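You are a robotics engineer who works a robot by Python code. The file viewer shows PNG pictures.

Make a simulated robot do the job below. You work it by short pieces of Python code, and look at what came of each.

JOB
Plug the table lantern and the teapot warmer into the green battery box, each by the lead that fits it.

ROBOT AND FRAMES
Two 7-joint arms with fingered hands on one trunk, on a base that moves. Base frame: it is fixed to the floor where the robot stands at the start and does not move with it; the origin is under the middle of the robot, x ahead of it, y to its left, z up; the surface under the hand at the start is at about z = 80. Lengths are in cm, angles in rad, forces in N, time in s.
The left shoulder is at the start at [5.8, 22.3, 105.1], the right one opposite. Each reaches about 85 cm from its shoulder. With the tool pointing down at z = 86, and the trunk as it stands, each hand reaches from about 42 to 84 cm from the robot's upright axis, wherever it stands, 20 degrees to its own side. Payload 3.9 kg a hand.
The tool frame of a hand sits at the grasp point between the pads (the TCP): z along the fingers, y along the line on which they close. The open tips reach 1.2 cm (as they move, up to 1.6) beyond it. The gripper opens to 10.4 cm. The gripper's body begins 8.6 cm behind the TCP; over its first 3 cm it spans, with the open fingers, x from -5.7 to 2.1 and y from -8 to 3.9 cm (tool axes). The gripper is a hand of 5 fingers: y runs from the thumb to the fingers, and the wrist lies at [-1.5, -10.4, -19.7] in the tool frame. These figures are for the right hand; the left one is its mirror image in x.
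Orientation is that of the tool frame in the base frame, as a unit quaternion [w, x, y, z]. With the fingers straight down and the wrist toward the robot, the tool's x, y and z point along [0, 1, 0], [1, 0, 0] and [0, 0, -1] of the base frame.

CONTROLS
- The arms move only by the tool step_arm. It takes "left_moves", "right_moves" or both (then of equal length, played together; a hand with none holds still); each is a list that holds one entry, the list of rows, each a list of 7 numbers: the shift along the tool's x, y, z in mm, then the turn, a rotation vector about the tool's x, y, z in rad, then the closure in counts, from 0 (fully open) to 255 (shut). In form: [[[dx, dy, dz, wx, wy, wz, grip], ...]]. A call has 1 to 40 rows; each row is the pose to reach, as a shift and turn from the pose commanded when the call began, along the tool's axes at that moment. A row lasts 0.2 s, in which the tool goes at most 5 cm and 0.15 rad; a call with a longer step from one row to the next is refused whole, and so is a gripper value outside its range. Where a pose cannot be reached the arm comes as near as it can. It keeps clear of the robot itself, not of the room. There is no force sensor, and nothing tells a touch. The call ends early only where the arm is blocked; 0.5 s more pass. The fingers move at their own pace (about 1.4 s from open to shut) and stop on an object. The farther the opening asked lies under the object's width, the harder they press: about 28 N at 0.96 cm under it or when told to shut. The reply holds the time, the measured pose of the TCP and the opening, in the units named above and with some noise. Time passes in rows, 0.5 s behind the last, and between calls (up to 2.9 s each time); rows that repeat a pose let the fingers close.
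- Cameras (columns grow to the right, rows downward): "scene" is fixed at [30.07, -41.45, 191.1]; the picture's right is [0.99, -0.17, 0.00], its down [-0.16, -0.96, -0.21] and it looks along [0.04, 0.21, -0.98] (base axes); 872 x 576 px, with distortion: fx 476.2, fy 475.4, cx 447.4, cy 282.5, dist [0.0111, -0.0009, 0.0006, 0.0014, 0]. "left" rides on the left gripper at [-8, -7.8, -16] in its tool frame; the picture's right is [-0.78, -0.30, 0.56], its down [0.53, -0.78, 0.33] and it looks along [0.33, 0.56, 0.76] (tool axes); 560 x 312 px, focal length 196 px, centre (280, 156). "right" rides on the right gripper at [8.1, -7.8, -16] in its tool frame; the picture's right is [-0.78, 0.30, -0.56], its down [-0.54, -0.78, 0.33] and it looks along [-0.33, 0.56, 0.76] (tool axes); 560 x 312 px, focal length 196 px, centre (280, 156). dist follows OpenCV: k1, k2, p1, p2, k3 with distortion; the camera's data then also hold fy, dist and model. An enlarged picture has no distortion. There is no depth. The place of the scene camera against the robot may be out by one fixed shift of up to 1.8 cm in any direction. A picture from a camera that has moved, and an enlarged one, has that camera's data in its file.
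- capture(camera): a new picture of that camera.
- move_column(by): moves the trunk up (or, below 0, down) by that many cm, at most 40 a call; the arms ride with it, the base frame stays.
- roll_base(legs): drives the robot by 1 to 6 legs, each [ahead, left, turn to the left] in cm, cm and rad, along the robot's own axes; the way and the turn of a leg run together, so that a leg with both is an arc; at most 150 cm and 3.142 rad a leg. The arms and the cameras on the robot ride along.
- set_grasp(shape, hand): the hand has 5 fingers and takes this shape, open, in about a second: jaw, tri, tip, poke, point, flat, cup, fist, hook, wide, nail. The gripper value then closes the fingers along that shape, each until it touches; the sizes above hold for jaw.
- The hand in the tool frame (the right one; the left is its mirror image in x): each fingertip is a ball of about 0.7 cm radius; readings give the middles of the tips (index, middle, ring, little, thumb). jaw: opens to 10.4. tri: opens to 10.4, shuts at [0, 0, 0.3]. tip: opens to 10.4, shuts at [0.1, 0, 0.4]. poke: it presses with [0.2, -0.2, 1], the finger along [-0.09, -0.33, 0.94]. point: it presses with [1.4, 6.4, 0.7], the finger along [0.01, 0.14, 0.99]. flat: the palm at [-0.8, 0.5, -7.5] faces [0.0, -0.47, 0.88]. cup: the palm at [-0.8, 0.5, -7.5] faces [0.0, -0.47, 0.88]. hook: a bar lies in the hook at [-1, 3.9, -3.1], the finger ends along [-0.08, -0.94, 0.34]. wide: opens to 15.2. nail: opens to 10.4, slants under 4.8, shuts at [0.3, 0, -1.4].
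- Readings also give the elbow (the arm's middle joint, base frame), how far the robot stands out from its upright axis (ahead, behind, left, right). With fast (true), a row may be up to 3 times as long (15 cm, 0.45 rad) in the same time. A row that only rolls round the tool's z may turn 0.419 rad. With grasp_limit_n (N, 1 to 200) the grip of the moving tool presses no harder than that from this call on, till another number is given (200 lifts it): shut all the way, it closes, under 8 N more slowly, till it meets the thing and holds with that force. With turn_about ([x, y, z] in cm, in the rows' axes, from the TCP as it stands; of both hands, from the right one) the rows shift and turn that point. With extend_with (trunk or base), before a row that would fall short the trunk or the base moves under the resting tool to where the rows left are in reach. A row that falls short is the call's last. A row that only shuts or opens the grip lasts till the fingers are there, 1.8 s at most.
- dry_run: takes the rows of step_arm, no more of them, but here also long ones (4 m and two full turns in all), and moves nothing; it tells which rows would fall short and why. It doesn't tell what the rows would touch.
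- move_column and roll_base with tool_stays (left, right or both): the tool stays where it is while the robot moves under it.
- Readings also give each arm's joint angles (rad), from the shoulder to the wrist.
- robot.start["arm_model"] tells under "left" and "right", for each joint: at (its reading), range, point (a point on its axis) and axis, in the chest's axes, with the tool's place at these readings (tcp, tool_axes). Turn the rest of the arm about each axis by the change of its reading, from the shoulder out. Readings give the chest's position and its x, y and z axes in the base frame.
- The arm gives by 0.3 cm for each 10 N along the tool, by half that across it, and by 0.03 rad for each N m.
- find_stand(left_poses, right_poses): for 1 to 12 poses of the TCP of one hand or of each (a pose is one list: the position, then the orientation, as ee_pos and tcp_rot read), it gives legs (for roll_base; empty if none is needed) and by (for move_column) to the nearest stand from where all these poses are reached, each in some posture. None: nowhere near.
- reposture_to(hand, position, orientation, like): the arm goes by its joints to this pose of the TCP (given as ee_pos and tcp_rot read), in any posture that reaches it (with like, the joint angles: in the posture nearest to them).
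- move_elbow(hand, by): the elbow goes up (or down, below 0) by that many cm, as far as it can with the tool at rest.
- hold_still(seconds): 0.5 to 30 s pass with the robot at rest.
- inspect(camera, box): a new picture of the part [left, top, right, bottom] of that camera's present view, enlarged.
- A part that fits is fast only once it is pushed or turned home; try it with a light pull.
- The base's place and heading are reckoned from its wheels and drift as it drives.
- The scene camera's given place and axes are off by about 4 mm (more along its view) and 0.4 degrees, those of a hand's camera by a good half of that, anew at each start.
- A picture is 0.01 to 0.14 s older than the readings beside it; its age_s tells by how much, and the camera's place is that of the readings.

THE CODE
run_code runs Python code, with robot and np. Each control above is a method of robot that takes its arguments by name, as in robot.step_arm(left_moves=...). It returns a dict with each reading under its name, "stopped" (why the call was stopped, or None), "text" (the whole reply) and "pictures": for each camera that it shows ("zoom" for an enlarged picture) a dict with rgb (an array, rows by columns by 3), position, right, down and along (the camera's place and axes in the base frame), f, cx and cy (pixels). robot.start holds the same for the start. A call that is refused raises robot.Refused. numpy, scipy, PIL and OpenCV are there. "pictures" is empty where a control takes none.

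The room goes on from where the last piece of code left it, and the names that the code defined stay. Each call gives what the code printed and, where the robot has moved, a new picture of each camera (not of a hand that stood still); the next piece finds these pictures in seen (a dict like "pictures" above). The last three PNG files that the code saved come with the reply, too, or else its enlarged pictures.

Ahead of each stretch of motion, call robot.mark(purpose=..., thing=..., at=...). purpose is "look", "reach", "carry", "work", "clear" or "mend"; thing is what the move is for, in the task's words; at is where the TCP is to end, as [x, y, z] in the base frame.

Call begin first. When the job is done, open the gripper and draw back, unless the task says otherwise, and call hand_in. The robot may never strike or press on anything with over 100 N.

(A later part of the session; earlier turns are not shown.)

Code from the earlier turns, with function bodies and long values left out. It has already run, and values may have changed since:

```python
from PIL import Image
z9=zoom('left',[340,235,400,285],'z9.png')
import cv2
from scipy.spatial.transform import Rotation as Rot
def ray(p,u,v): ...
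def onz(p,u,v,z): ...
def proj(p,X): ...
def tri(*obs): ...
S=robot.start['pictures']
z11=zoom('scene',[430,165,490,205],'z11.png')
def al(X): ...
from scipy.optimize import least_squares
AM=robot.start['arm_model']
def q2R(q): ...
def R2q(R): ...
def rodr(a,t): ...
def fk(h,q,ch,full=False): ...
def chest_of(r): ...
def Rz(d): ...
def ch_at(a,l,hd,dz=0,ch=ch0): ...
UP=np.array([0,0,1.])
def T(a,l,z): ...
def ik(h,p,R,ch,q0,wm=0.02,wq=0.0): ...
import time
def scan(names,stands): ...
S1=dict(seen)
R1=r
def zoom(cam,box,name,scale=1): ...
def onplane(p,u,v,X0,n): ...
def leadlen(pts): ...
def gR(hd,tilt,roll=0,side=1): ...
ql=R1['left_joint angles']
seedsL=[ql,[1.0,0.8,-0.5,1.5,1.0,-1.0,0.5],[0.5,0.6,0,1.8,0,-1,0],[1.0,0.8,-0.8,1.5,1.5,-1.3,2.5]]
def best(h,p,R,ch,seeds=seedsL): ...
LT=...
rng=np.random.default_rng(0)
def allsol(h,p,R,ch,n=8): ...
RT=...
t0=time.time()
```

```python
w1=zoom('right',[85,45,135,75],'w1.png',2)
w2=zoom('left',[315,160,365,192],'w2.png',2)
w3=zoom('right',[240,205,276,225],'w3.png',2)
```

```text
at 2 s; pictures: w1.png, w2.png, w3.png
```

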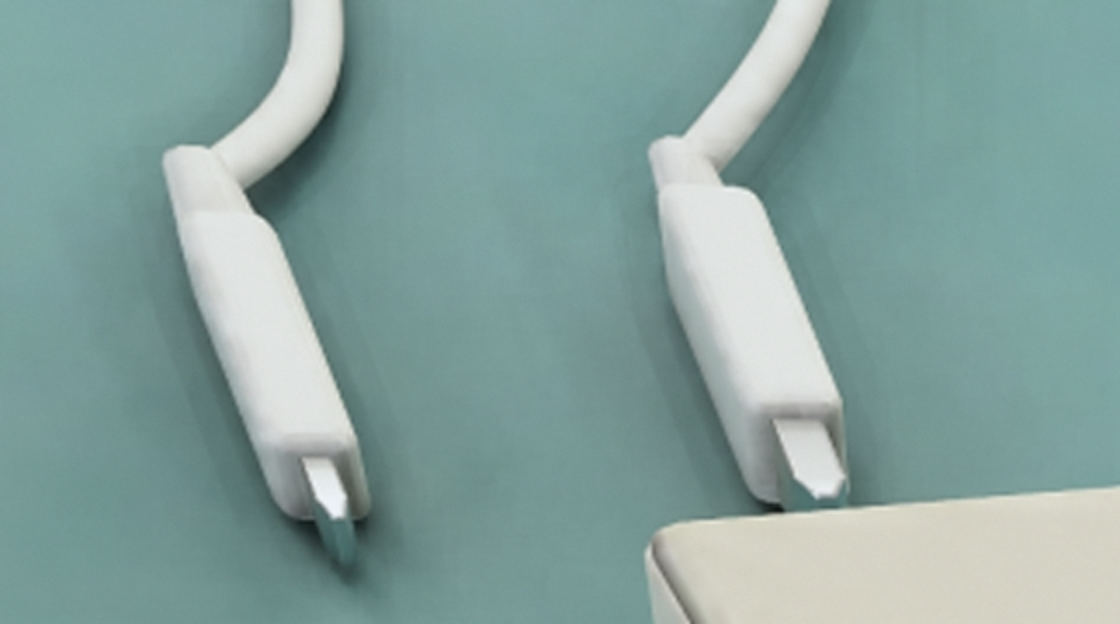

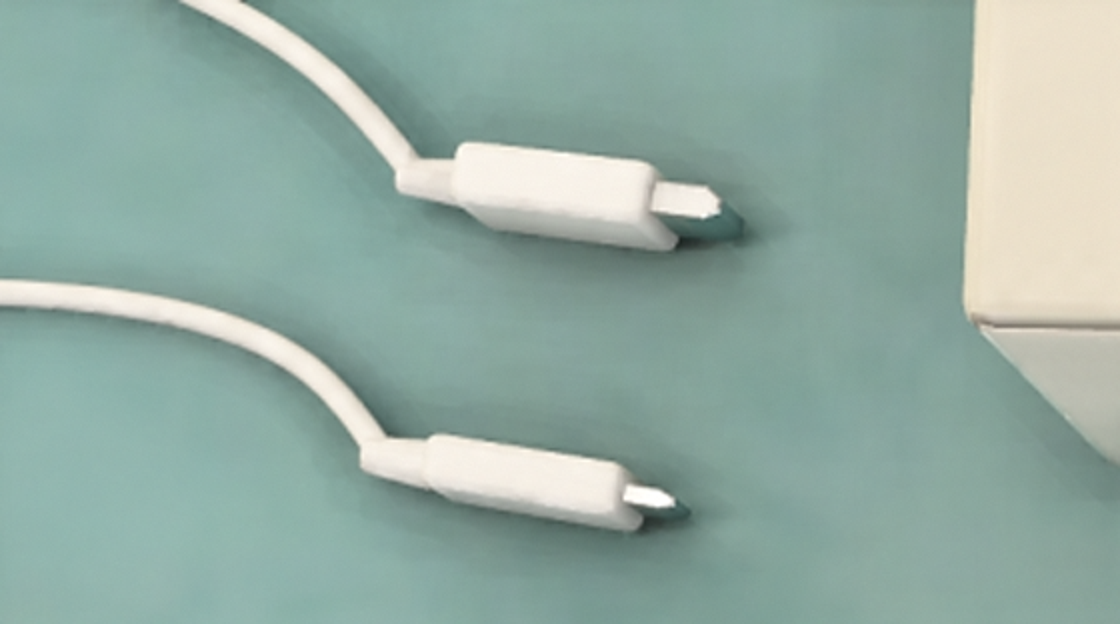

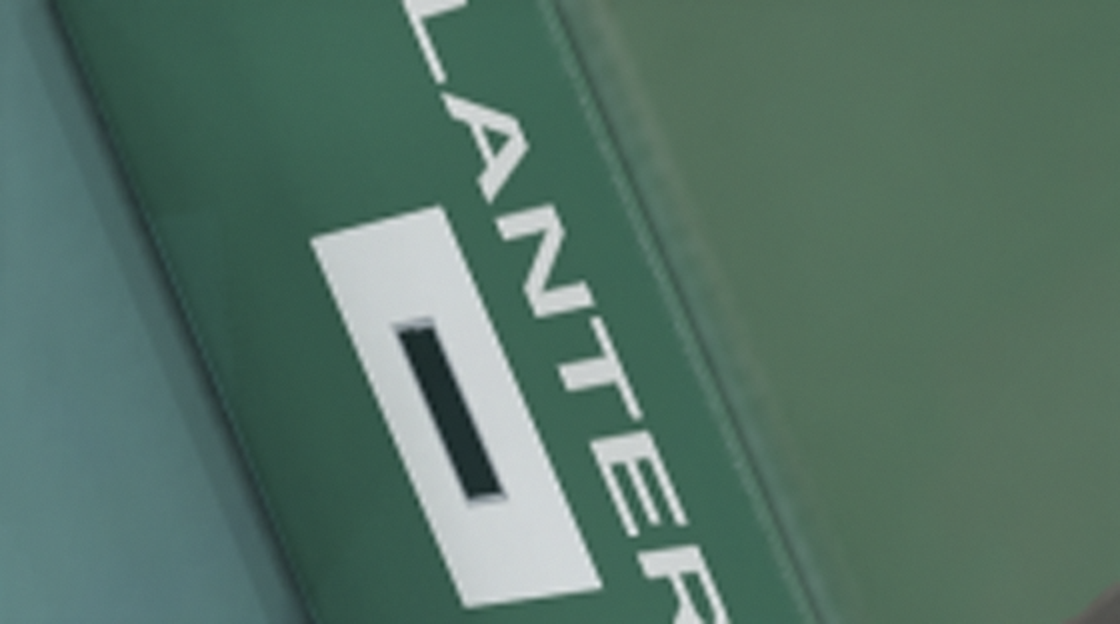

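```python
print('C tip',tri((z11,247,362),(w1,343/2,540/2),(w2,683/2,506/2)))
print('C rear',tri((z11,366,154),(w1,187/2,155/2),(w2,362/2,458/2)))
print('A rear',tri((z11,575,241),(w1,668/2,147/2),(w2,399/2,180/2)))
print('C body top front',tri((z11,260,314),(w1,316/2,438/2),(w2,617/2,484/2)),tri((w1,316/2,438/2),(w2,617/2,484/2)))
print('A body top front',tri((z11,477,402),(w1,795/2,405/2),(w2,647/2,190/2)),tri((w1,795/2,405/2),(w2,647/2,190/2)))
print('C body top rear',tri((z11,337,195),(w1,226/2,213/2),(w2,432/2,455/2)),tri((w1,226/2,213/2),(w2,432/2,455/2)))
print('A body top rear',tri((z11,549,277),(w1,706/2,187/2),(w2,458/2,167/2)),tri((w1,706/2,187/2),(w2,458/2,167/2)))
pC=np.array([39.1,7.1,81.1]);pA=np.array([42.4,4.8,81.2])
sF=[[1.4,0.4,-1.5,0.9,-1.1,1.4,1.3]]
sL=[[1.2,0.8,-0.9,1.4,1.4,-1.0,0.1]]
out=[]
for a in(-14,-8,-2):
 for l in(-15,-8,0,8):
  for hd in(0,15,30):
   for dz in(0,10,18):
    ch=ch_at(a,l,hd,dz)
    q,e,P,mg=best('right',pC,gR(-126,22,0,-1),ch,sF);q2,e2,P2,mg2=best('left',pA,gR(-126,25),ch,sL)
    out.append((round(min(mg-e,mg2-e2),2),(a,l,hd,dz),q,al(P[3]).round(),q2))
out.sort(key=lambda o:-o[0])
for o in out[:25]:print(o)
```

```text
C tip (array([37.78,  5.58, 80.94]), [0.28, 0.3, 0.33])
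C rear (array([40.45,  9.02, 81.11]), [0.34, 0.31, 0.35])
A rear (array([43.7 ,  6.74, 81.26]), [0.32, 0.32, 0.34])
C body top front (array([38.12,  6.02, 81.79]), [0.26, 0.27, 0.31]) (array([37.91,  5.99, 82.27]), [0.25, 0.25])
A body top front (array([41.46,  3.8 , 81.91]), [0.28, 0.31, 0.32]) (array([41.09,  3.73, 82.61]), [0.25, 0.25])
C body top rear (array([39.76,  8.03, 81.74]), [0.31, 0.3, 0.34]) (array([39.45,  7.95, 82.38]), [0.25, 0.25])
A body top rear (array([43.06,  5.81, 82.02]), [0.3, 0.31, 0.31]) (array([42.7 ,  5.75, 82.69]), [0.24, 0.24])
(np.float64(0.61), (-2, 8, 15, 18), array([ 1.33,  0.47, -1.71,  1.37, -1.14,  1.39,  1.78]), array([ 46.,  -1., 111.]), array([ 0.91,  0.23, -1.29,  1.55,  0.96, -0.84,  0.38]))
(np.float64(0.59), (-2, 8, 15, 10), array([ 1.51,  0.54, -1.75,  1.54, -1.02,  1.41,  1.89]), array([ 47.,  -2., 108.]), array([ 1.09,  0.27, -1.33,  1.72,  1.02, -0.93,  0.57]))
(np.float64(0.54), (-2, 0, 15, 10), array([ 1.52,  0.29, -1.75,  1.22, -0.96,  1.47,  1.83]), array([ 45.,  -2., 108.]), array([ 1.08,  0.4 , -1.22,  1.66,  1.21, -0.94,  0.32]))
(np.float64(0.54), (-2, 0, 15, 18), array([ 1.35,  0.21, -1.71,  1.02, -1.09,  1.46,  1.72]), array([ 43.,  -1., 110.]), array([ 0.92,  0.34, -1.19,  1.49,  1.17, -0.86,  0.13]))
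(np.float64(0.54), (-2, 8, 15, 0), array([ 1.76,  0.58, -1.79,  1.65, -0.83,  1.46,  1.97]), array([ 48.,  -3., 105.]), array([ 1.36,  0.29, -1.36,  1.83,  1.18, -0.99,  0.74]))
(np.float64(0.53), (-2, -8, 30, 10), array([ 1.5 ,  0.44, -1.7 ,  1.18, -0.94,  1.43,  1.88]), array([ 47.,  -2., 108.]), array([ 1.21,  0.13, -1.27,  1.24,  1.52, -1.  , -0.13]))
(np.float64(0.52), (-2, -8, 30, 0), array([ 1.72,  0.49, -1.75,  1.3 , -0.79,  1.48,  1.99]), array([ 48.,  -3., 104.]), array([ 1.39,  0.17, -1.27,  1.37,  1.61, -1.08,  0.03]))
(np.float64(0.5), (-2, 0, 15, 0), array([ 1.75,  0.33, -1.79,  1.34, -0.78,  1.51,  1.92]), array([ 46.,  -3., 105.]), array([ 1.33,  0.44, -1.26,  1.78,  1.35, -1.01,  0.48]))
(np.float64(0.5), (-2, 0, 30, 0), array([ 1.72,  0.74, -1.73,  1.64, -0.85,  1.43,  2.06]), array([ 51.,  -3., 104.]), array([ 1.41,  0.11, -1.36,  1.51,  1.49, -0.99,  0.29]))
(np.float64(0.49), (-8, 8, 15, 10), array([ 1.55,  0.52, -1.78,  1.32, -0.97,  1.51,  1.72]), array([ 41.,  -1., 109.]), array([ 1.18,  0.13, -1.35,  1.45,  1.15, -0.87,  0.44]))
(np.float64(0.49), (-8, 8, 15, 18), array([ 1.37,  0.44, -1.74,  1.14, -1.08,  1.49,  1.61]), array([ 40.,   0., 112.]), array([ 1.03,  0.09, -1.34,  1.27,  1.13, -0.77,  0.26]))
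(np.float64(0.48), (-2, 0, 30, 10), array([ 1.47,  0.7 , -1.68,  1.53, -1.02,  1.37,  1.96]), array([ 50.,  -2., 108.]), array([ 1.19,  0.08, -1.36,  1.39,  1.37, -0.93,  0.12]))
(np.float64(0.48), (-2, 8, 0, 10), array([ 1.54,  0.15, -1.81,  1.23, -0.97,  1.52,  1.75]), array([ 42.,  -2., 108.]), array([ 0.96,  0.56, -1.19,  1.94,  0.88, -0.95,  0.74]))
(np.float64(0.48), (-2, 8, 0, 18), array([ 1.36,  0.08, -1.77,  1.04, -1.12,  1.52,  1.64]), array([ 40.,  -1., 110.]), array([ 0.75,  0.5 , -1.11,  1.77,  0.81, -0.85,  0.55]))
(np.float64(0.46), (-2, -8, 30, 18), array([ 1.33,  0.36, -1.64,  0.98, -1.05,  1.42,  1.76]), array([ 44.,  -1., 111.]), array([ 1.08,  0.07, -1.25,  1.04,  1.5 , -0.94, -0.34]))
(np.float64(0.44), (-2, 8, 0, 0), array([ 1.77,  0.18, -1.83,  1.35, -0.77,  1.56,  1.82]), array([ 43.,  -3., 106.]), array([ 1.28,  0.61, -1.27,  2.06,  1.07, -1.02,  0.92]))
(np.float64(0.43), (-2, -15, 30, 10), array([ 1.5 ,  0.16, -1.68,  0.71, -0.93,  1.57,  1.75]), array([ 41.,  -2., 107.]), array([ 1.24,  0.13, -1.19,  1.03,  1.62, -1.09, -0.37]))
(np.float64(0.43), (-2, 0, 30, 18), array([ 1.28,  0.62, -1.63,  1.36, -1.12,  1.33,  1.85]), array([ 48.,  -1., 111.]), array([ 1.04,  0.03, -1.35,  1.21,  1.34, -0.86, -0.07]))
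(np.float64(0.42), (-8, 8, 15, 0), array([ 1.77,  0.56, -1.83,  1.44, -0.8 ,  1.58,  1.81]), array([ 42.,  -3., 106.]), array([ 1.41,  0.16, -1.36,  1.57,  1.28, -0.95,  0.6 ]))
(np.float64(0.41), (-8, 0, 15, 10), array([ 1.54,  0.25, -1.78,  0.97, -0.92,  1.59,  1.66]), array([ 39.,  -1., 108.]), array([ 1.17,  0.25, -1.25,  1.39,  1.31, -0.91,  0.2 ]))
(np.float64(0.41), (-8, 0, 15, 18), array([ 1.36,  0.15, -1.71,  0.72, -1.06,  1.59,  1.52]), array([ 36.,   1., 111.]), array([ 1.03,  0.19, -1.23,  1.21,  1.3 , -0.82,  0.01]))
(np.float64(0.4), (-2, -15, 30, 0), array([ 1.7 ,  0.24, -1.74,  0.89, -0.77,  1.6 ,  1.88]), array([ 44.,  -3., 104.]), array([ 1.4 ,  0.19, -1.2 ,  1.17,  1.7 , -1.17, -0.19]))
(np.float64(0.39), (-2, 8, 30, 0), array([ 1.67,  0.99, -1.69,  1.9 , -0.92,  1.43,  2.09]), array([ 52.,  -3., 104.]), array([ 1.43, -0.01, -1.45,  1.59,  1.34, -0.94,  0.54]))
(np.float64(0.38), (-2, 8, 30, 10), array([ 1.39,  0.93, -1.63,  1.79, -1.09,  1.35,  1.99]), array([ 51.,  -2., 108.]), array([ 1.17, -0.02, -1.44,  1.48,  1.19, -0.9 ,  0.37]))
(np.float64(0.37), (-14, 8, 15, 10), array([ 1.57,  0.46, -1.82,  1.05, -0.93,  1.63,  1.53]), array([ 35.,   0., 109.]), array([ 1.26, -0.03, -1.37,  1.12,  1.33, -0.82,  0.25]))
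at 2 s; pictures: none, as the robot has not moved
```

```python
sockC=np.array([32.98,-68.24,83.6]);sockA=np.array([25.18,-38.3,83.5])
def hv(h): return Rz(h)@np.array([1.,0,0])
sK=[[0.8,1.1,-0.6,0.8,-1.0,1.5,-2.0],[0.2,1.5,-1.0,1.2,-1.5,0.8,-1]]
sA=[[0.8,0.3,-0.7,1.8,1.1,-1.3,2.6]]
out=[]
for a in(-14,-8,-2,4):
 for l in(-24,-16,-8):
  for hd in(-21,-10,0,15):
   for dz in(0,10):
    ch=ch_at(a,l,hd,dz)
    q,e,P,mg=best('right',sockC-2*hv(-21.4),gR(-21.4,28,-84,-1),ch,sK);q2,e2,P2,mg2=best('left',sockA-2*hv(-39.5),gR(-39.5,28,84),ch,sA)
    out.append((round(min(mg-e,mg2-e2),2),(a,l,hd,dz),q,round(mg-e,2),al(P[3]).round(),q2,round(mg2-e2,2),al(P2[3]).round()))
out.sort(key=lambda o:-o[0])
for o in out[:22]:print(*o)
```

```text
0.66 (-14, -24, -10, 10) [ 0.94  1.07 -0.95  1.11 -1.03  0.9  -1.33] 1.07 [ 14. -70. 104.] [ 0.87  0.28 -0.94  1.54  1.25 -1.1   2.34] 0.66 [ 7. 11. 91.]
0.62 (-14, -24, -21, 10) [ 1.18  0.76 -1.11  0.88 -1.1   0.99 -1.37] 0.85 [ 13. -67. 103.] [ 0.63  0.38 -0.63  1.73  1.12 -1.22  2.37] 0.62 [ 7.  9. 88.]
0.59 (-8, -24, -10, 10) [ 0.68  1.23 -0.81  1.41 -1.02  0.78 -1.27] 1.11 [ 15. -73. 105.] [ 0.65  0.29 -0.8   1.79  1.08 -1.23  2.4 ] 0.59 [ 7. 10. 88.]
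0.59 (-8, -24, 0, 10) [ 0.23  1.54 -0.67  1.5  -0.43  0.58 -1.66] 1.01 [ 19. -73. 113.] [ 0.85  0.2  -1.06  1.63  1.21 -1.12  2.38] 0.59 [ 7. 11. 91.]
0.57 (-2, -24, 0, 10) [ 0.71  1.69 -1.32  1.71 -0.11  0.46 -1.96] 0.8 [ 22. -74. 117.] [ 0.64  0.23 -0.95  1.86  1.05 -1.25  2.42] 0.57 [ 7. 10. 87.]
0.56 (-8, -24, -21, 10) [ 1.03  0.95 -1.05  1.25 -1.15  0.88 -1.23] 1.13 [ 14. -72. 103.] [ 0.44  0.36 -0.53  1.95  1.   -1.3   2.42] 0.56 [ 7.  9. 86.]
0.53 (-14, -24, 0, 10) [ 0.45  1.3  -0.56  1.24 -0.88  0.82 -1.4 ] 1.18 [ 15. -70. 106.] [ 1.07  0.14 -1.22  1.36  1.44 -0.99  2.26] 0.53 [ 6. 11. 95.]
0.52 (-14, -24, 0, 0) [ 0.53  1.49 -0.56  1.39 -0.85  0.87 -1.23] 1.08 [ 14. -72. 102.] [ 1.29  0.19 -1.27  1.51  1.55 -1.02  2.47] 0.52 [ 9. 13. 91.]
0.51 (-8, -16, -21, 10) [ 1.06  0.98 -1.05  1.01 -0.99  1.04 -1.47] 0.97 [ 14. -64. 103.] [ 0.48  0.16 -0.63  1.86  0.81 -1.31  2.49] 0.51 [ 9. 10. 85.]
0.5 (-2, -24, -10, 10) [ 0.32  1.38 -0.59  1.64 -0.94  0.63 -1.3 ] 0.87 [ 17. -76. 108.] [ 0.45  0.3  -0.72  2.    0.96 -1.32  2.43] 0.5 [ 7.  9. 85.]
0.49 (-14, -16, -10, 10) [ 1.    1.07 -0.98  0.83 -0.89  1.08 -1.57] 0.79 [ 14. -62. 104.] [ 0.88  0.09 -1.    1.46  1.11 -1.08  2.44] 0.49 [ 8. 13. 91.]
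0.49 (-8, -16, -10, 10) [ 0.65  1.25 -0.74  1.18 -0.87  0.96 -1.51] 1.05 [ 14. -66. 106.] [ 0.66  0.1  -0.88  1.7   0.91 -1.22  2.49] 0.49 [ 9. 12. 87.]
0.49 (-2, -16, -10, 10) [ 0.11  1.39 -0.35  1.43 -0.76  0.82 -1.56] 1.09 [ 15. -68. 108.] [ 0.46  0.09 -0.83  1.91  0.77 -1.32  2.51] 0.49 [ 9. 11. 84.]
0.47 (-2, -24, 15, 10) [ 1.29  2.01 -2.06  1.74  0.1   0.54 -2.23] 0.49 [ 24. -70. 120.] [ 0.9   0.08 -1.28  1.65  1.25 -1.1   2.36] 0.47 [ 7. 11. 91.]
0.46 (-14, -16, -21, 10) [ 1.26  0.71 -1.12  0.51 -0.98  1.19 -1.63] 0.46 [ 15. -58. 104.] [ 0.66  0.18 -0.69  1.65  0.94 -1.22  2.45] 0.55 [ 8. 11. 87.]
0.45 (-2, -16, -21, 10) [ 0.84  1.15 -0.92  1.31 -0.99  0.94 -1.42] 1.07 [ 14. -68. 104.] [ 0.29  0.14 -0.62  2.05  0.69 -1.37  2.5 ] 0.45 [ 9. 10. 83.]
0.44 (4, -24, 0, 10) [ 1.    1.81 -1.7   1.89 -0.02  0.4  -2.13] 0.62 [ 25. -75. 119.] [ 0.44  0.26 -0.88  2.07  0.93 -1.34  2.44] 0.44 [ 8.  9. 85.]
0.44 (4, -16, 0, 10) [ 0.94  1.84 -1.72  1.66  0.09  0.66 -2.26] 0.72 [ 24. -67. 120.] [ 0.4   0.05 -0.98  1.98  0.72 -1.35  2.5 ] 0.44 [ 9. 10. 83.]
0.43 (-14, -24, -10, 0) [ 1.15  1.2  -1.04  1.27 -1.05  0.98 -1.13] 1.03 [ 13. -72.  98.] [ 1.08  0.33 -0.98  1.69  1.35 -1.17  2.56] 0.43 [10. 13. 87.]
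0.43 (-2, -16, 0, 10) [ 0.69  1.72 -1.39  1.48  0.03  0.71 -2.13] 0.84 [ 22. -66. 118.] [ 0.61  0.03 -1.03  1.78  0.87 -1.25  2.51] 0.43 [ 9. 12. 86.]
0.41 (4, -16, -10, 10) [ 0.57  1.65 -1.14  1.62 -0.24  0.63 -1.95] 0.89 [ 21. -69. 116.] [ 0.26  0.09 -0.82  2.09  0.64 -1.39  2.49] 0.41 [ 9.  9. 83.]
0.4 (-8, -16, 0, 10) [ 0.26  1.56 -0.78  1.26 -0.22  0.8  -1.89] 1.0 [ 19. -65. 114.] [ 0.83  0.01 -1.12  1.55  1.06 -1.1   2.48] 0.4 [ 9. 13. 90.]
at 2 s; pictures: none, as the robot has not moved
```

```python
robot.mark(purpose='reach',thing='white lead',at=[42.4,4.8,81.3])
r=robot.set_grasp(shape='tip',hand='left')
r=robot.set_grasp(shape='tip',hand='right')
r=robot.move_column(by=10)
r=robot.roll_base(legs=[[13,0,0.26]]);print(r['text'])
```

```text
clock: 8.0
left_ee_pos: [39.02, 19.87, 125.63]
left_tcp_rot: [0.0, 0.61, 0.792, 0.001]
left_opening: 10.41
left_shape: tip
left_fingertips: [[0.02, 5.79, 0.18], [0.88, -0.3, -4.72], [2.46, -0.67, -5.55], [3.61, -0.76, -6.18], [0.0, -6.01, 0.15]]
left_joint angles: [1.936, 0.225, -0.995, 1.48, 1.164, -2.009, 1.068]
left_elbow: [18.11, 40.44, 126.81]
right_ee_pos: [39.93, -14.64, 121.35]
right_tcp_rot: [-0.002, 0.611, 0.792, 0.001]
right_opening: 10.4
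right_shape: tip
right_fingertips: [[-0.03, 5.81, 0.22], [-0.83, -0.32, -4.68], [-2.47, -0.71, -5.49], [-3.66, -0.79, -6.18], [0.05, -5.97, 0.22]]
right_joint angles: [0.052, 2.217, 0.49, 1.963, 1.97, -1.162, 0.667]
right_elbow: [9.5, -40.3, 136.49]
trunk travel left (down, up): [-27.4, 11.7]
robot x, y, heading: [-6.69, 5.08, 0.254]
stands out: [54.8, 38.2, 35.4, 56.2]
chest position: [-8.01, 4.29, 115.94]
chest axes: [[0.9658, 0.2542, -0.0513], [-0.2544, 0.9671, 0.0014], [0.05, 0.0117, 0.9987]]
at 8 s; pictures: scene, right, left
```

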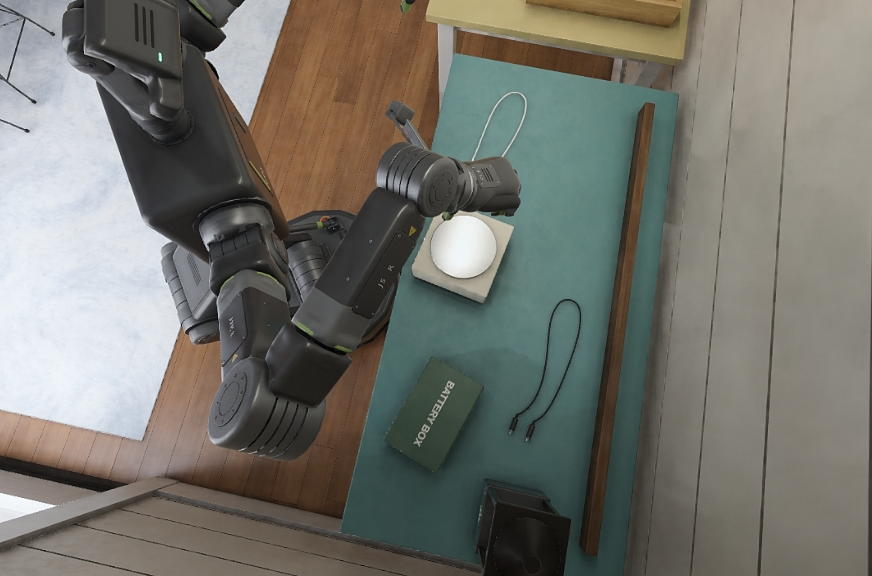

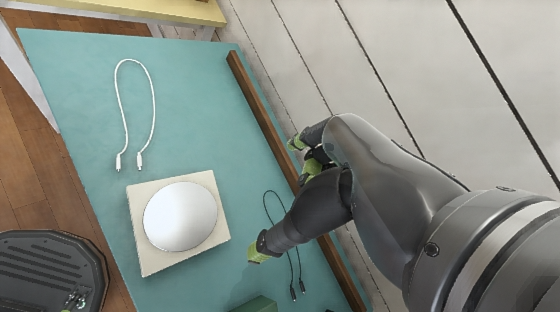

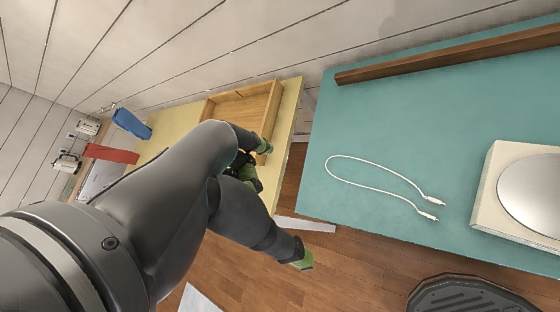

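```python
from scipy.spatial.transform import Slerp
from scipy.interpolate import PchipInterpolator
from PIL import ImageDraw
ST=dict(r)
def pose(h): return np.array(ST[h+'_ee_pos']),q2R(ST[h+'_tcp_rot'])
GR=dict(left=0,right=0)
def path(h,wps,vs=3.5,vr=0.12,nmin=3,n=None):
    p0,R0=pose(h);P=[p0]+[np.array(w[0],float) for w in wps];Rs=[R0]+[w[1] for w in wps]
    G=[GR[h]]
    for w in wps: G.append(w[2] if len(w)>2 else G[-1])
    d=[max(np.linalg.norm(P[i+1]-P[i])/vs,Rot.from_matrix(Rs[i+1]@Rs[i].T).magnitude()/vr,0.05) for i in range(len(wps))]
    s=np.r_[0,np.cumsum(d)]
    f=PchipInterpolator(s,np.array(P)) if len(wps)>1 else (lambda t:p0+(P[1]-p0)*t/s[-1])
    sl=Slerp(s,Rot.from_matrix(np.array(Rs)))
    N=n or max(nmin,int(np.ceil(s[-1]))+2)
    k=np.arange(N)+0.5;w=np.minimum(1,np.minimum(k,N-k)/2.0);t=np.minimum(np.cumsum(w)/w.sum()*s[-1],s[-1])
    return [(f(x),sl(x).as_matrix(),float(np.interp(x,s,G))) for x in t]
def rows(h,pl):
    p0,R0=pose(h)
    return [[float(v) for v in np.r_[R0.T@(p-p0)*10,Rot.from_matrix(R0.T@R).as_rotvec()]]+[int(round(g))] for p,R,g in pl]
def show(r=None):
    r=r or ST
    for k in ['clock','stopped']: print(k,r.get(k),end='; ')
    print()
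    for h in('left','right'):
        print(h,ST[h+'_ee_pos'],ST[h+'_tcp_rot'],'open',ST[h+'_opening'],'idx',ST[h+'_fingertips'][0],'th',ST[h+'_fingertips'][4],'\n   q',ST[h+'_joint angles'],'elbow',al(np.array(ST[h+'_elbow'])))
def upd(r):
    ST.update({k:v for k,v in r.items()});return r
def play(left=None,right=None,dry=False,**kw):
    a={}
    if left: a['left_moves']=[rows('left',left)]
    if right: a['right_moves']=[rows('right',right)]
    if dry:
        print(robot.dry_run(**a)['text']);return
    r=upd(robot.step_arm(**a,**kw))
    for h,pl in(('left',left),('right',right)):
        if pl:
            GR[h]=pl[-1][2];p,R=pose(h);print(h,'rows',len(pl),'err',p-pl[-1][0],np.degrees(Rot.from_matrix(R@pl[-1][1].T).as_rotvec()))
    extra=[l for l in r['text'].split('\n') if not any(l.startswith(k) for k in('clock','left_','right_','trunk','robot x','stands','chest'))]
    if extra: print(extra)
    show(r);return r
def cam(c):
    return robot.capture(camera=c)['pictures'][c]
def zat(c,X,w,name=None,scale=2,base=None):
    p=base or cam(c);u,v=proj(p,X);H,W=p['rgb'].shape[:2];hh=w*H/W
    l=np.clip(u-w/2,0,W-w);t=np.clip(v-hh/2,0,H-hh)
    return zoom(c,[l,t,l+w,t+hh],name or 'tmp.png',scale if c!='scene' else 1)
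a1=zat('left',[41,6,81],60,'a1.png');a2=zat('right',[41,6,81],60,'a2.png')
```

```text
at 8 s; pictures: a1.png, a2.png
```

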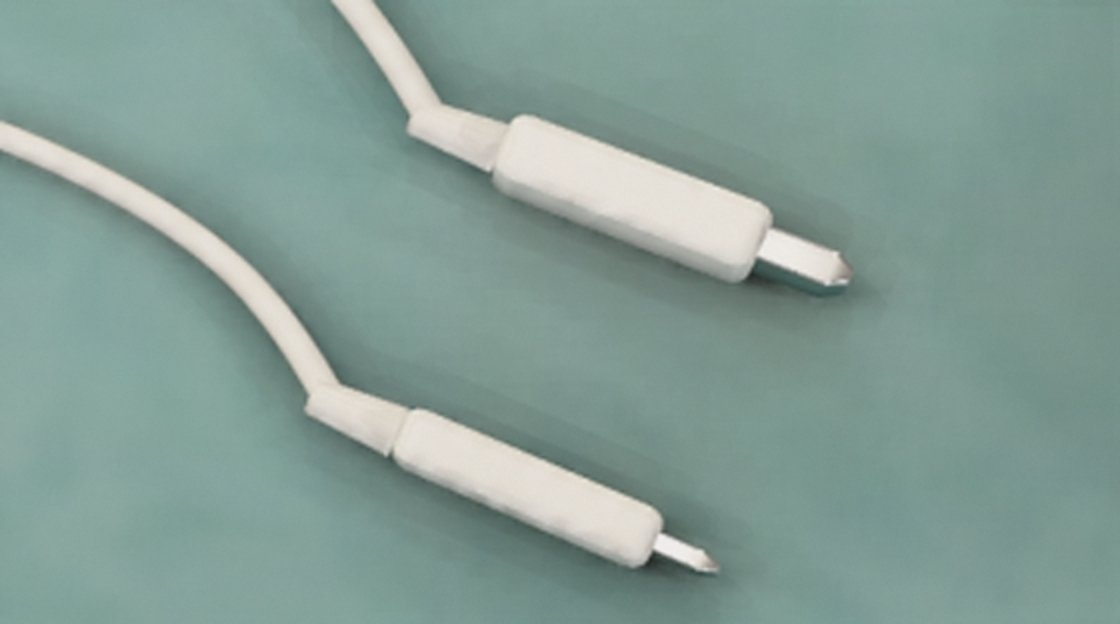

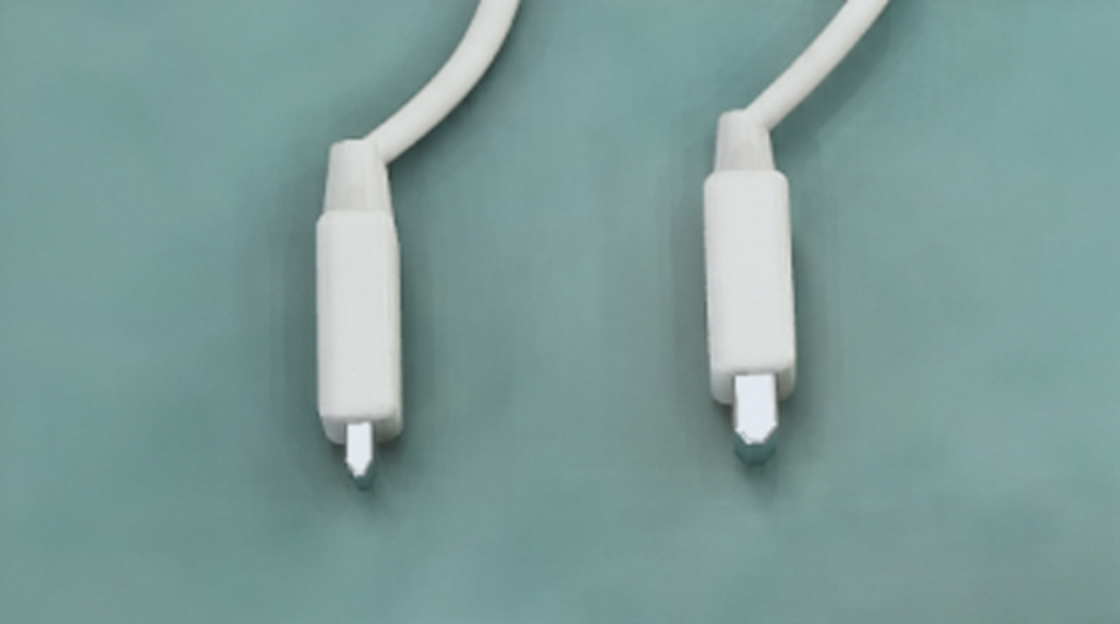

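```python
from scipy.spatial import ConvexHull
from scipy.ndimage import map_coordinates,gaussian_filter
_d=np.array([[np.cos(a)*np.cos(b),np.sin(a)*np.cos(b),np.sin(b)] for a in np.linspace(0,np.pi/2,5) for b in np.linspace(0,np.pi/2,5)])
def rbox(x0,x1,w,t,rr):
    c=np.array([(x0+x1)/2,0,0]);hh=np.array([(x1-x0)/2,w/2,t/2])-rr
    return np.vstack([c+np.array([i,j,k])*(hh+rr*_d) for i in(-1,1) for j in(-1,1) for k in(-1,1)])
def ring(x,w,t,n=32): a=np.linspace(0,2*np.pi,n,endpoint=False);return np.c_[np.full(n,x),w/2*np.cos(a),t/2*np.sin(a)]
def rect(x,w,t): return np.array([[x,i*w/2,j*t/2] for i in(-1,1) for j in(-1,1)])
# plug frame: x toward tip (0 at body front), y width, z thickness
def flatplug(Lb,W,t,bl,bw,bt):
    return [rbox(-Lb,0,W,t,0.16),np.vstack([rect(0,bw,bt),rect(bl-0.25,bw,bt),rect(bl,bw-0.3,bt*0.3)]),np.vstack([ring(-Lb,W*0.62,t*0.85),ring(-Lb-1.0,0.5,0.45)])]
def inpoly(P,poly,m=0): return np.array([cv2.pointPolygonTest(poly.astype(np.float32),(float(a),float(b)),True)>-m for a,b in P])
def sil(p,parts,X,R,use=None,step=4):
    out=[];H=[]
    for pt in parts:
        uv=proj(p,pt@R.T+X);hv_=ConvexHull(uv).vertices;H.append((uv,hv_))
    for i,(uv,hv_) in enumerate(H):
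        if use is not None and i not in use: continue
        a=uv[hv_];b=np.roll(a,-1,0);Ln=np.linalg.norm(b-a,axis=1);c=np.r_[0,np.cumsum(Ln)]
        s=np.arange(0,c[-1],step);k=np.searchsorted(c,s,side='right')-1;f=(s-c[k])/Ln[k]
        q=a[k]+(b[k]-a[k])*f[:,None];n=np.c_[(b-a)[k,1],-(b-a)[k,0]]/Ln[k,None]
        ok=np.ones(len(s),bool)
        for j,(uv2,h2_) in enumerate(H):
            if j!=i: ok&=~inpoly(q,uv2[h2_],2)
        out+=[(i,hv_[kk],hv_[(kk+1)%len(hv_)],ff,qq,nn) for kk,ff,qq,nn,o in zip(k,f,q,n,ok) if o]
    return out
def edges(p,sl,img,rad,sign,thr,masks=()):
    res=[];t=np.arange(-rad,rad+.01,0.25);Hh,Ww=img.shape
    for s in sl:
        q,n=s[4],s[5]
        if not(3<q[0]<Ww-4 and 3<q[1]<Hh-4): continue
        if any(inpoly([q],np.array(m))[0] for m in masks): continue
        pts=q+t[:,None]*n;v=map_coordinates(img,[pts[:,1]-PO,pts[:,0]-PO],order=1,mode='nearest');g=np.gradient(v,0.25)
        g=np.abs(g) if sign==0 else -sign*g
        k=np.argmax(g)
        if g[k]>thr and 0<k<len(t)-1: res.append(s+(q+t[k]*n,))
    return res
PO=0.5
def chan(p,w=(1,0,0),s=1.0): return gaussian_filter(p['rgb'].astype(float)@np.array(w,float),s)
def fit(views,model,x0,prior,rads=(12,6,3),verbose=True):
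    # views: dict(p,img,sign,thr,use,masks,idx); model(x,view)->parts,X,R
    x=np.array(x0,float);x0=x.copy()
    for rad in rads:
        E=[edges(v['p'],sil(v['p'],*model(x,v),use=v.get('use')),v['img'],rad,v.get('sign',1),v.get('thr',3),v.get('masks',())) for v in views]
        pre=[(np.array([e[0] for e in Ev]),np.array([e[1] for e in Ev]),np.array([e[2] for e in Ev]),np.array([e[3] for e in Ev]),np.array([e[5] for e in Ev]),np.array([e[6] for e in Ev])) for Ev in E]
        def f(x):
            o=[]
            for v,(pi,a,b,ff,n,tg) in zip(views,pre):
                if len(pi)==0: continue
                parts,X,R=model(x,v);off=np.r_[0,np.cumsum([len(t) for t in parts])];uv=proj(v['p'],np.vstack(parts)@R.T+X)
                q=uv[off[pi]+a]*(1-ff[:,None])+uv[off[pi]+b]*ff[:,None];o.append(((q-tg)*n).sum(1))
            return np.r_[np.concatenate(o),(x-x0)/np.array(prior)]
        s=least_squares(f,x,loss='soft_l1',f_scale=0.7,x_scale=np.array(prior));x=s.x
    if verbose: print('n',[len(e) for e in E],'med res',np.median(np.abs(s.fun[:-len(x)])).round(2))
    for v,Ev in zip(views,E): v['E']=Ev
    return x
def draw(p,items,name,scale=2,pts=()):
    im=Image.fromarray(p['rgb']).resize((p['rgb'].shape[1]*scale,p['rgb'].shape[0]*scale),Image.BICUBIC);D=ImageDraw.Draw(im)
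    for parts,X,R in items:
        for pt in parts:
            uv=proj(p,pt@R.T+X);h_=uv[ConvexHull(uv).vertices]*scale;D.line([tuple(a) for a in h_]+[tuple(h_[0])],fill=(255,0,0))
    for q in pts:
        u,v=np.array(q)*scale;D.ellipse([u-1.5,v-1.5,u+1.5,v+1.5],fill=(255,255,0))
    if name: im.save(name)
    return im
def onedge(hd): p=hv(hd);return np.column_stack([p,UP,np.cross(p,UP)])
print('A front',tri((a1,760/2,245/2),(a2,754/2,383/2)),'rear',tri((a1,411/2,122/2),(a2,742/2,117/2)))
print('C front',tri((a1,655/2,544/2),(a2,360/2,428/2)),'rear',tri((a1,310/2,400/2),(a2,354/2,145/2)))
```

```text
A front (array([41.48,  3.74, 81.9 ]), [0.2, 0.2]) rear (array([43.81,  6.68, 81.61]), [0.24, 0.24])
C front (array([38.25,  6.05, 81.61]), [0.22, 0.22]) rear (array([40.59,  8.98, 81.48]), [0.22, 0.22])
at 8 s; pictures: none, as the robot has not moved
```

```python
RA=gR(-128.4,28)
gA=np.array([41.48,3.74,81.1])-1.9*hv(-128.4)
pre=gA+[0,0,6.0]
pl=path('left',[(pre,RA,180)])
play(left=pl,dry=True)
robot.mark(purpose='reach',thing='white lead, wide plug',at=list(gA))
r=play(left=pl)
b1=zat('left',[41,6,81],110,'b1.png')
```

```text
every row is in reach
left fingertips at the last pose, as now bent (base frame): [[47.1, 1.6, 87.0], [44.2, 7.9, 90.9], [45.0, 9.5, 90.9], [45.8, 10.6, 91.0], [37.8, 9.0, 87.0]]
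left rows 14 err [-0.11  0.05  0.14] [ 0.19  0.1  -0.21]
["left joints allow a turn about the tool's z of: [1.047, -2.094]"]
clock 12.0; stopped None; 
left [42.55, 5.28, 87.24] [0.103, 0.874, 0.421, -0.218] open 2.98 idx [0.04, 2.17, 0.4] th [0.03, -2.43, 0.24] 
   q [1.155, 0.201, -1.206, 1.297, 1.477, -1.0, 0.119] elbow [  1.8  42.5 101.8]
right [39.96, -14.63, 121.33] [-0.002, 0.611, 0.792, 0.001] open 10.4 idx [-0.03, 5.81, 0.22] th [0.05, -5.97, 0.22] 
   q [0.052, 2.217, 0.49, 1.965, 1.97, -1.162, 0.668] elbow [ 23.64 -34.12 136.17]
at 12 s; pictures: scene, left, b1.png
```

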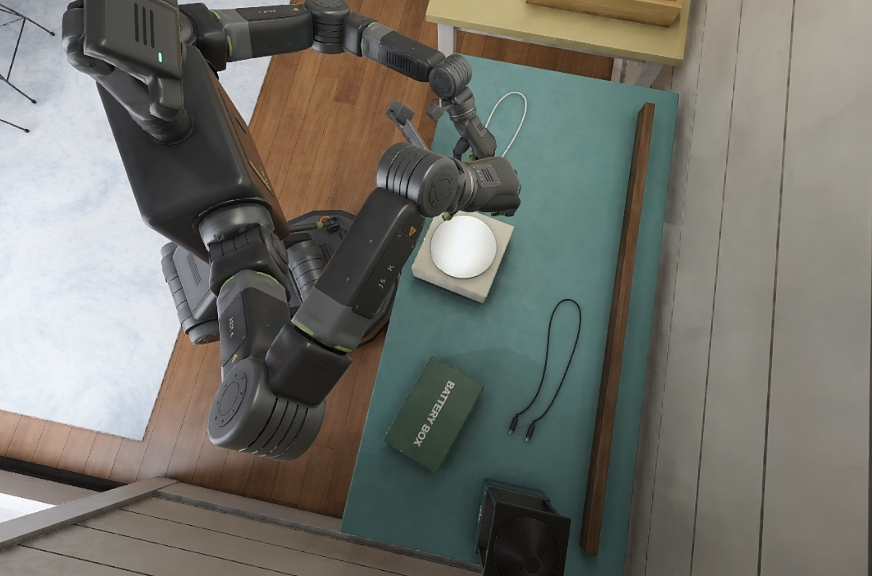

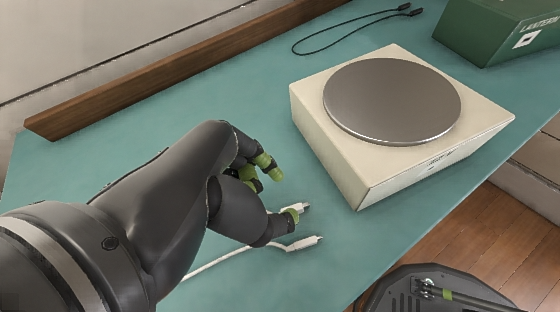

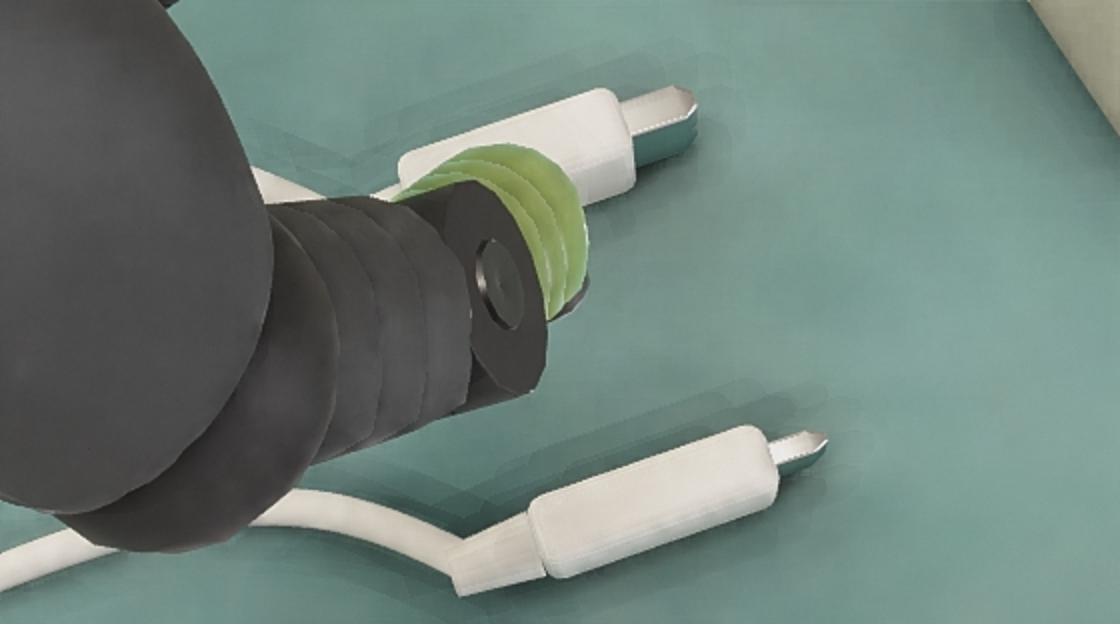

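```python
S2L=cam('left');S2R=cam('right')
def undist(p):
    K=np.array([[p['f'],0,p['cx']],[0,p['fy'],p['cy']],[0,0,1]]);K2=np.array([[p['f'],0,p['cx']],[0,p['f'],p['cy']],[0,0,1]])
    q={k:v for k,v in p.items() if k not in('dist','fy')};q['rgb']=cv2.undistort(p['rgb'],K,p['dist'],None,K2);return q
S1s=undist(S1['scene'])
def camR(p):
    M=np.column_stack([p['right'],p['down'],p['along']]);U,_,Vt=np.linalg.svd(M);return U@Vt
def corr(p,m,d=(0,0,0)):
    # true camera from nominal: m = mount (dt cm, dr rad; camera axes), d = stand drift (x,y,yaw about (30,-20))
    Rn=camR(p);Rt=Rn@Rot.from_rotvec(m[3:6]).as_matrix();t=p['position']+Rn@m[:3]
    D=Rot.from_rotvec([0,0,d[2]]).as_matrix();c=np.array([30,-20,0.]);t=D@(t-c)+c+[d[0],d[1],0];Rt=D@Rt
    q=dict(p);q.update(position=t,right=Rt[:,0],down=Rt[:,1],along=Rt[:,2]);return q
def tonom(p,q,X,R):
    M=np.linalg.inv(np.vstack([p['right'],p['down'],p['along']]))@np.vstack([q['right'],q['down'],q['along']]);return p['position']+M@(X-q['position']),M@R
names={};x0=[];pr=[]
def add(n,v,s):
    v=np.atleast_1d(v);names[n]=slice(len(x0),len(x0)+len(v));x0.extend(v);pr.extend(np.broadcast_to(s,v.shape))
add('scene',np.zeros(6),[.5,.5,.6,.003,.003,.003]);add('left',np.zeros(6),[.1,.1,.1,.0015,.0015,.0015]);add('right',np.zeros(6),[.1,.1,.1,.0015,.0015,.0015])
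add('d0',np.zeros(3),[.3,.3,.004]);add('d1',np.zeros(3),[.3,.3,.004]);add('zt',80.,1.)
add('warm',[38.6,-11.1,-32,17.7,17.7,7.4],[1,1,1,1,1,.5]);add('box',[26.9,-46.4,-39.6,13,20,7.4],[1,1,1,1,1,.5])
add('A',[41.45,3.75,-128.4,2.8,1.6,.82,1.1],[.5,.5,2,.2,.1,.1,.2]);add('C',[38.2,6.05,-128.4,2.9,1.3,.65,.78],[.5,.5,2,.2,.1,.1,.2])
def obj(x,n):
    g=x[names[n]];zt=x[names['zt']][0]
    if n in('warm','box'): return [rbox(-g[3]/2,g[3]/2,g[4],g[5],0.35)],np.array([g[0],g[1],zt+g[5]/2]),Rz(g[2])
    return flatplug(g[3],g[4],g[5],g[6],*((1.2,.45) if n=='A' else(.84,.26))),np.array([g[0],g[1],zt+g[4]/2]),onedge(g[2])
def model(x,v):
    parts,X,R=obj(x,v['o']);q=corr(v['p'],x[names[v['c']]],x[names[v['d']]] if v['d'] else (0,0,0))
    return (parts,)+tonom(v['p'],q,X,R)
HL=[[0,205],[130,160],[200,112],[250,118],[290,150],[290,200],[322,255],[310,278],[215,245],[160,312],[0,312]];HR=[[560-u,v] for u,v in HL]
V=[]
def av(p,c,d,o,masks=(),w=None,use=None,s=0.7,thr=3):
    w=w or((0,0,1) if o=='box' else(1,0,0));V.append(dict(p=p,c=c,d=d,o=o,masks=masks,img=chan(p,w,s),sign=-1 if o=='box' else 1,thr=thr,use=use))
zb=zoom('scene',[370,340,510,490],'tmp.png')
av(S1s,'scene',None,'warm');av(zb,'scene',None,'box',s=1.2,thr=1.5)
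av(S['left'],'left','d0','warm',[HL]);av(S['right'],'right','d0','warm',[HR]);av(S1['left'],'left','d1','warm',[HL]);av(S1['right'],'right','d1','warm',[HR])
av(S['right'],'right','d0','box',[HR]);av(S1['right'],'right','d1','box',[HR])
av(S2L,'left',None,'warm',[HL]);av(S2L,'left',None,'box',[HL]);av(S2R,'right',None,'warm',[HR]);av(S2R,'right',None,'box',[HR])
thumb=[[0,0],[130,0],[135,95],[200,92],[250,66],[290,90],[300,150],[275,200],[0,290]]
for o in 'AC':
    for p,c,d,mk in[(z11,'scene',None,()),(z9,'left','d0',()),(w1,'right','d1',()),(w2,'left','d1',()),(a1,'left',None,()),(a2,'right',None,()),(b1,'left',None,[thumb])]:
        av(p,c,d,o,mk,use=[0],s=1.2)
# coarse start from clicked points
cl=[(z11,'scene',None,[(477,402),(260,314)]),(w1,'right','d1',[(397.5,202.5),(158,219)]),(w2,'left','d1',[(323.5,95),(308.5,242)]),(a1,'left',None,[(376,114),(323,263)]),(a2,'right',None,[(376,181),(179,207)]),(b1,'left',None,[(306,56),(380,224)]),(z9,'left','d0',[(310,101),(303,228)])]
x0=np.array(x0);pr=np.array(pr)
def f0(x):
    o=[]
    for p,c,d,uv in cl:
        q=corr(p,x[names[c]],x[names[d]] if d else(0,0,0))
        for n,t in zip('AC',uv):
            parts,X,R=obj(x,n);o+=list((proj(q,X+R@[-.08,x[names[n]][4]/2-.03,0])-t)/2)
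    return np.r_[o,(x-x0)/pr]
s=least_squares(f0,x0,x_scale=pr);xs=s.x
print(s.fun[:28])
for n in names: print(n,xs[names[n]].round(4).tolist())
```

```text
[-1.13 -0.3   1.14  0.26  0.13  0.67 -1.07  0.72 -0.73 -1.23 -0.22 -0.78 -0.27  0.34  0.66  0.82  0.77 -0.01 -0.11 -1.15 -0.26  0.19  0.38 -0.15
  0.14 -0.04 -0.06  0.07]
scene [0.0691, -0.2788, 0.3306, 0.0009, 0.0005, 0.0003]
left [-0.0571, -0.1325, -0.0476, 0.0014, -0.0003, 0.0003]
right [-0.1097, 0.103, 0.0362, -0.0005, -0.0006, -0.0018]
d0 [-0.1085, -0.0795, 0.0003]
d1 [0.2288, -0.0488, -0.0012]
zt [80.4496]
warm [38.6, -11.1, -32.0, 17.7, 17.7, 7.4]
box [26.9, -46.4, -39.6, 13.0, 20.0, 7.4]
A [41.5953, 3.7327, -128.4028, 2.8, 1.6101, 0.82, 1.1]
C [38.3376, 6.0225, -128.4028, 2.9, 1.2944, 0.65, 0.78]
at 12 s; pictures: tmp.png
```

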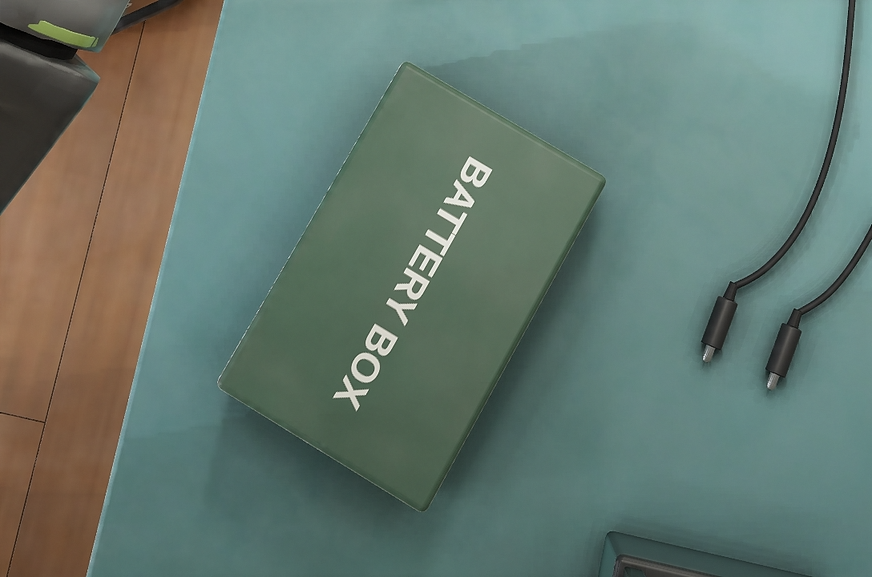

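```python
def fit(views,model,x0,prior,rads=(12,6,3),verbose=True,xi=None,extra=None):
    x0=np.array(x0,float);x=x0.copy() if xi is None else np.array(xi,float)
    for rad in rads:
        E=[edges(v['p'],sil(v['p'],*model(x,v),use=v.get('use'),step=v.get('step',4)),v['img'],rad*v.get('rs',1),v.get('sign',1),v.get('thr',3),v.get('masks',())) for v in views]
        pre=[tuple(np.array([e[k] for e in Ev]) for k in(0,1,2,3,5,6)) for Ev in E]
        def f(x):
            o=[]
            for v,(pi,a,b,ff,n,tg) in zip(views,pre):
                if len(pi)==0: continue
                parts,X,R=model(x,v);off=np.r_[0,np.cumsum([len(t) for t in parts])];uv=proj(v['p'],np.vstack(parts)@R.T+X)
                q=uv[off[pi]+a]*(1-ff[:,None])+uv[off[pi]+b]*ff[:,None];o.append(((q-tg)*n).sum(1)*v.get('wt',1))
            return np.r_[np.concatenate(o),(x-x0)/np.array(prior),extra(x) if extra else []]
        s=least_squares(f,x,loss='soft_l1',f_scale=0.7,x_scale=np.array(prior),max_nfev=25);x=s.x
    k=0;md=[]
    for v,Ev in zip(views,E):
        v['E']=Ev;md.append(round(float(np.median(np.abs(s.fun[k:k+len(Ev)]))/v.get('wt',1)),2) if Ev else None);k+=len(Ev)
    if verbose: print('n',[len(e) for e in E],'med',md)
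    return x
for v in V:
    if v['o'] in'AC' or v['p'] is zb: v['rs']=1.5;v['wt']=0.4
t0=time.time()
xb=fit(V,model,x0,pr,rads=(5,3,2,1.5),xi=xs);print(time.time()-t0)
for n in names: print(n,xb[names[n]].round(4).tolist())
def sheet(ims,name,cols=2):
    w=max(i.width for i in ims);h=max(i.height for i in ims);o=Image.new('RGB',(w*cols,h*((len(ims)+cols-1)//cols)))
    for k,i in enumerate(ims): o.paste(i,(w*(k%cols),h*(k//cols)))
    o.save(name)
def ov(p,x,name=None,scale=1):
    vs=[v for v in V if v['p'] is p];return draw(p,[model(x,v) for v in vs],name,scale)
ov(S2L,xb,'o1.png',2);ov(b1,xb,'o2.png',2);sheet([ov(p,xb) for p in(S1['right'],S2R,a1,a2,w1,w2)],'o3.png')
```

```text
n [79, 151, 95, 113, 96, 89, 27, 27, 148, 43, 87, 13, 88, 48, 77, 55, 71, 57, 41, 85, 49, 84, 53, 71, 56, 65] med [0.21, 0.22, 0.25, 0.25, 0.24, 0.23, 0.43, 0.64, 0.02, 0.4, 0.27, 0.11, 0.29, 0.27, 0.24, 0.24, 0.23, 0.47, 0.24, 0.26, 0.2, 0.25, 0.25, 0.24, 0.45, 0.23]
37.980384826660156
scene [-0.2975, -0.0053, 0.1379, 0.0022, 0.0003, 0.014]
left [0.0014, -0.2959, -0.0614, -0.0019, -0.0006, -0.0005]
right [-0.345, 0.2066, -0.4593, -0.0016, 0.0081, -0.0035]
d0 [-0.2885, -0.168, -0.0129]
d1 [-0.0134, -0.116, -0.0092]
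zt [80.3109]
warm [38.6351, -11.667, -32.2521, 17.9362, 18.0013, 7.5016]
box [26.1608, -46.2382, -40.4217, 13.2104, 19.9714, 7.8249]
A [41.5145, 3.6137, -129.4554, 2.7633, 1.6499, 0.8862, 1.1]
C [38.2688, 5.9461, -129.395, 2.7539, 1.2548, 0.7414, 0.78]
at 12 s; pictures: o1.png, o2.png, o3.png
```

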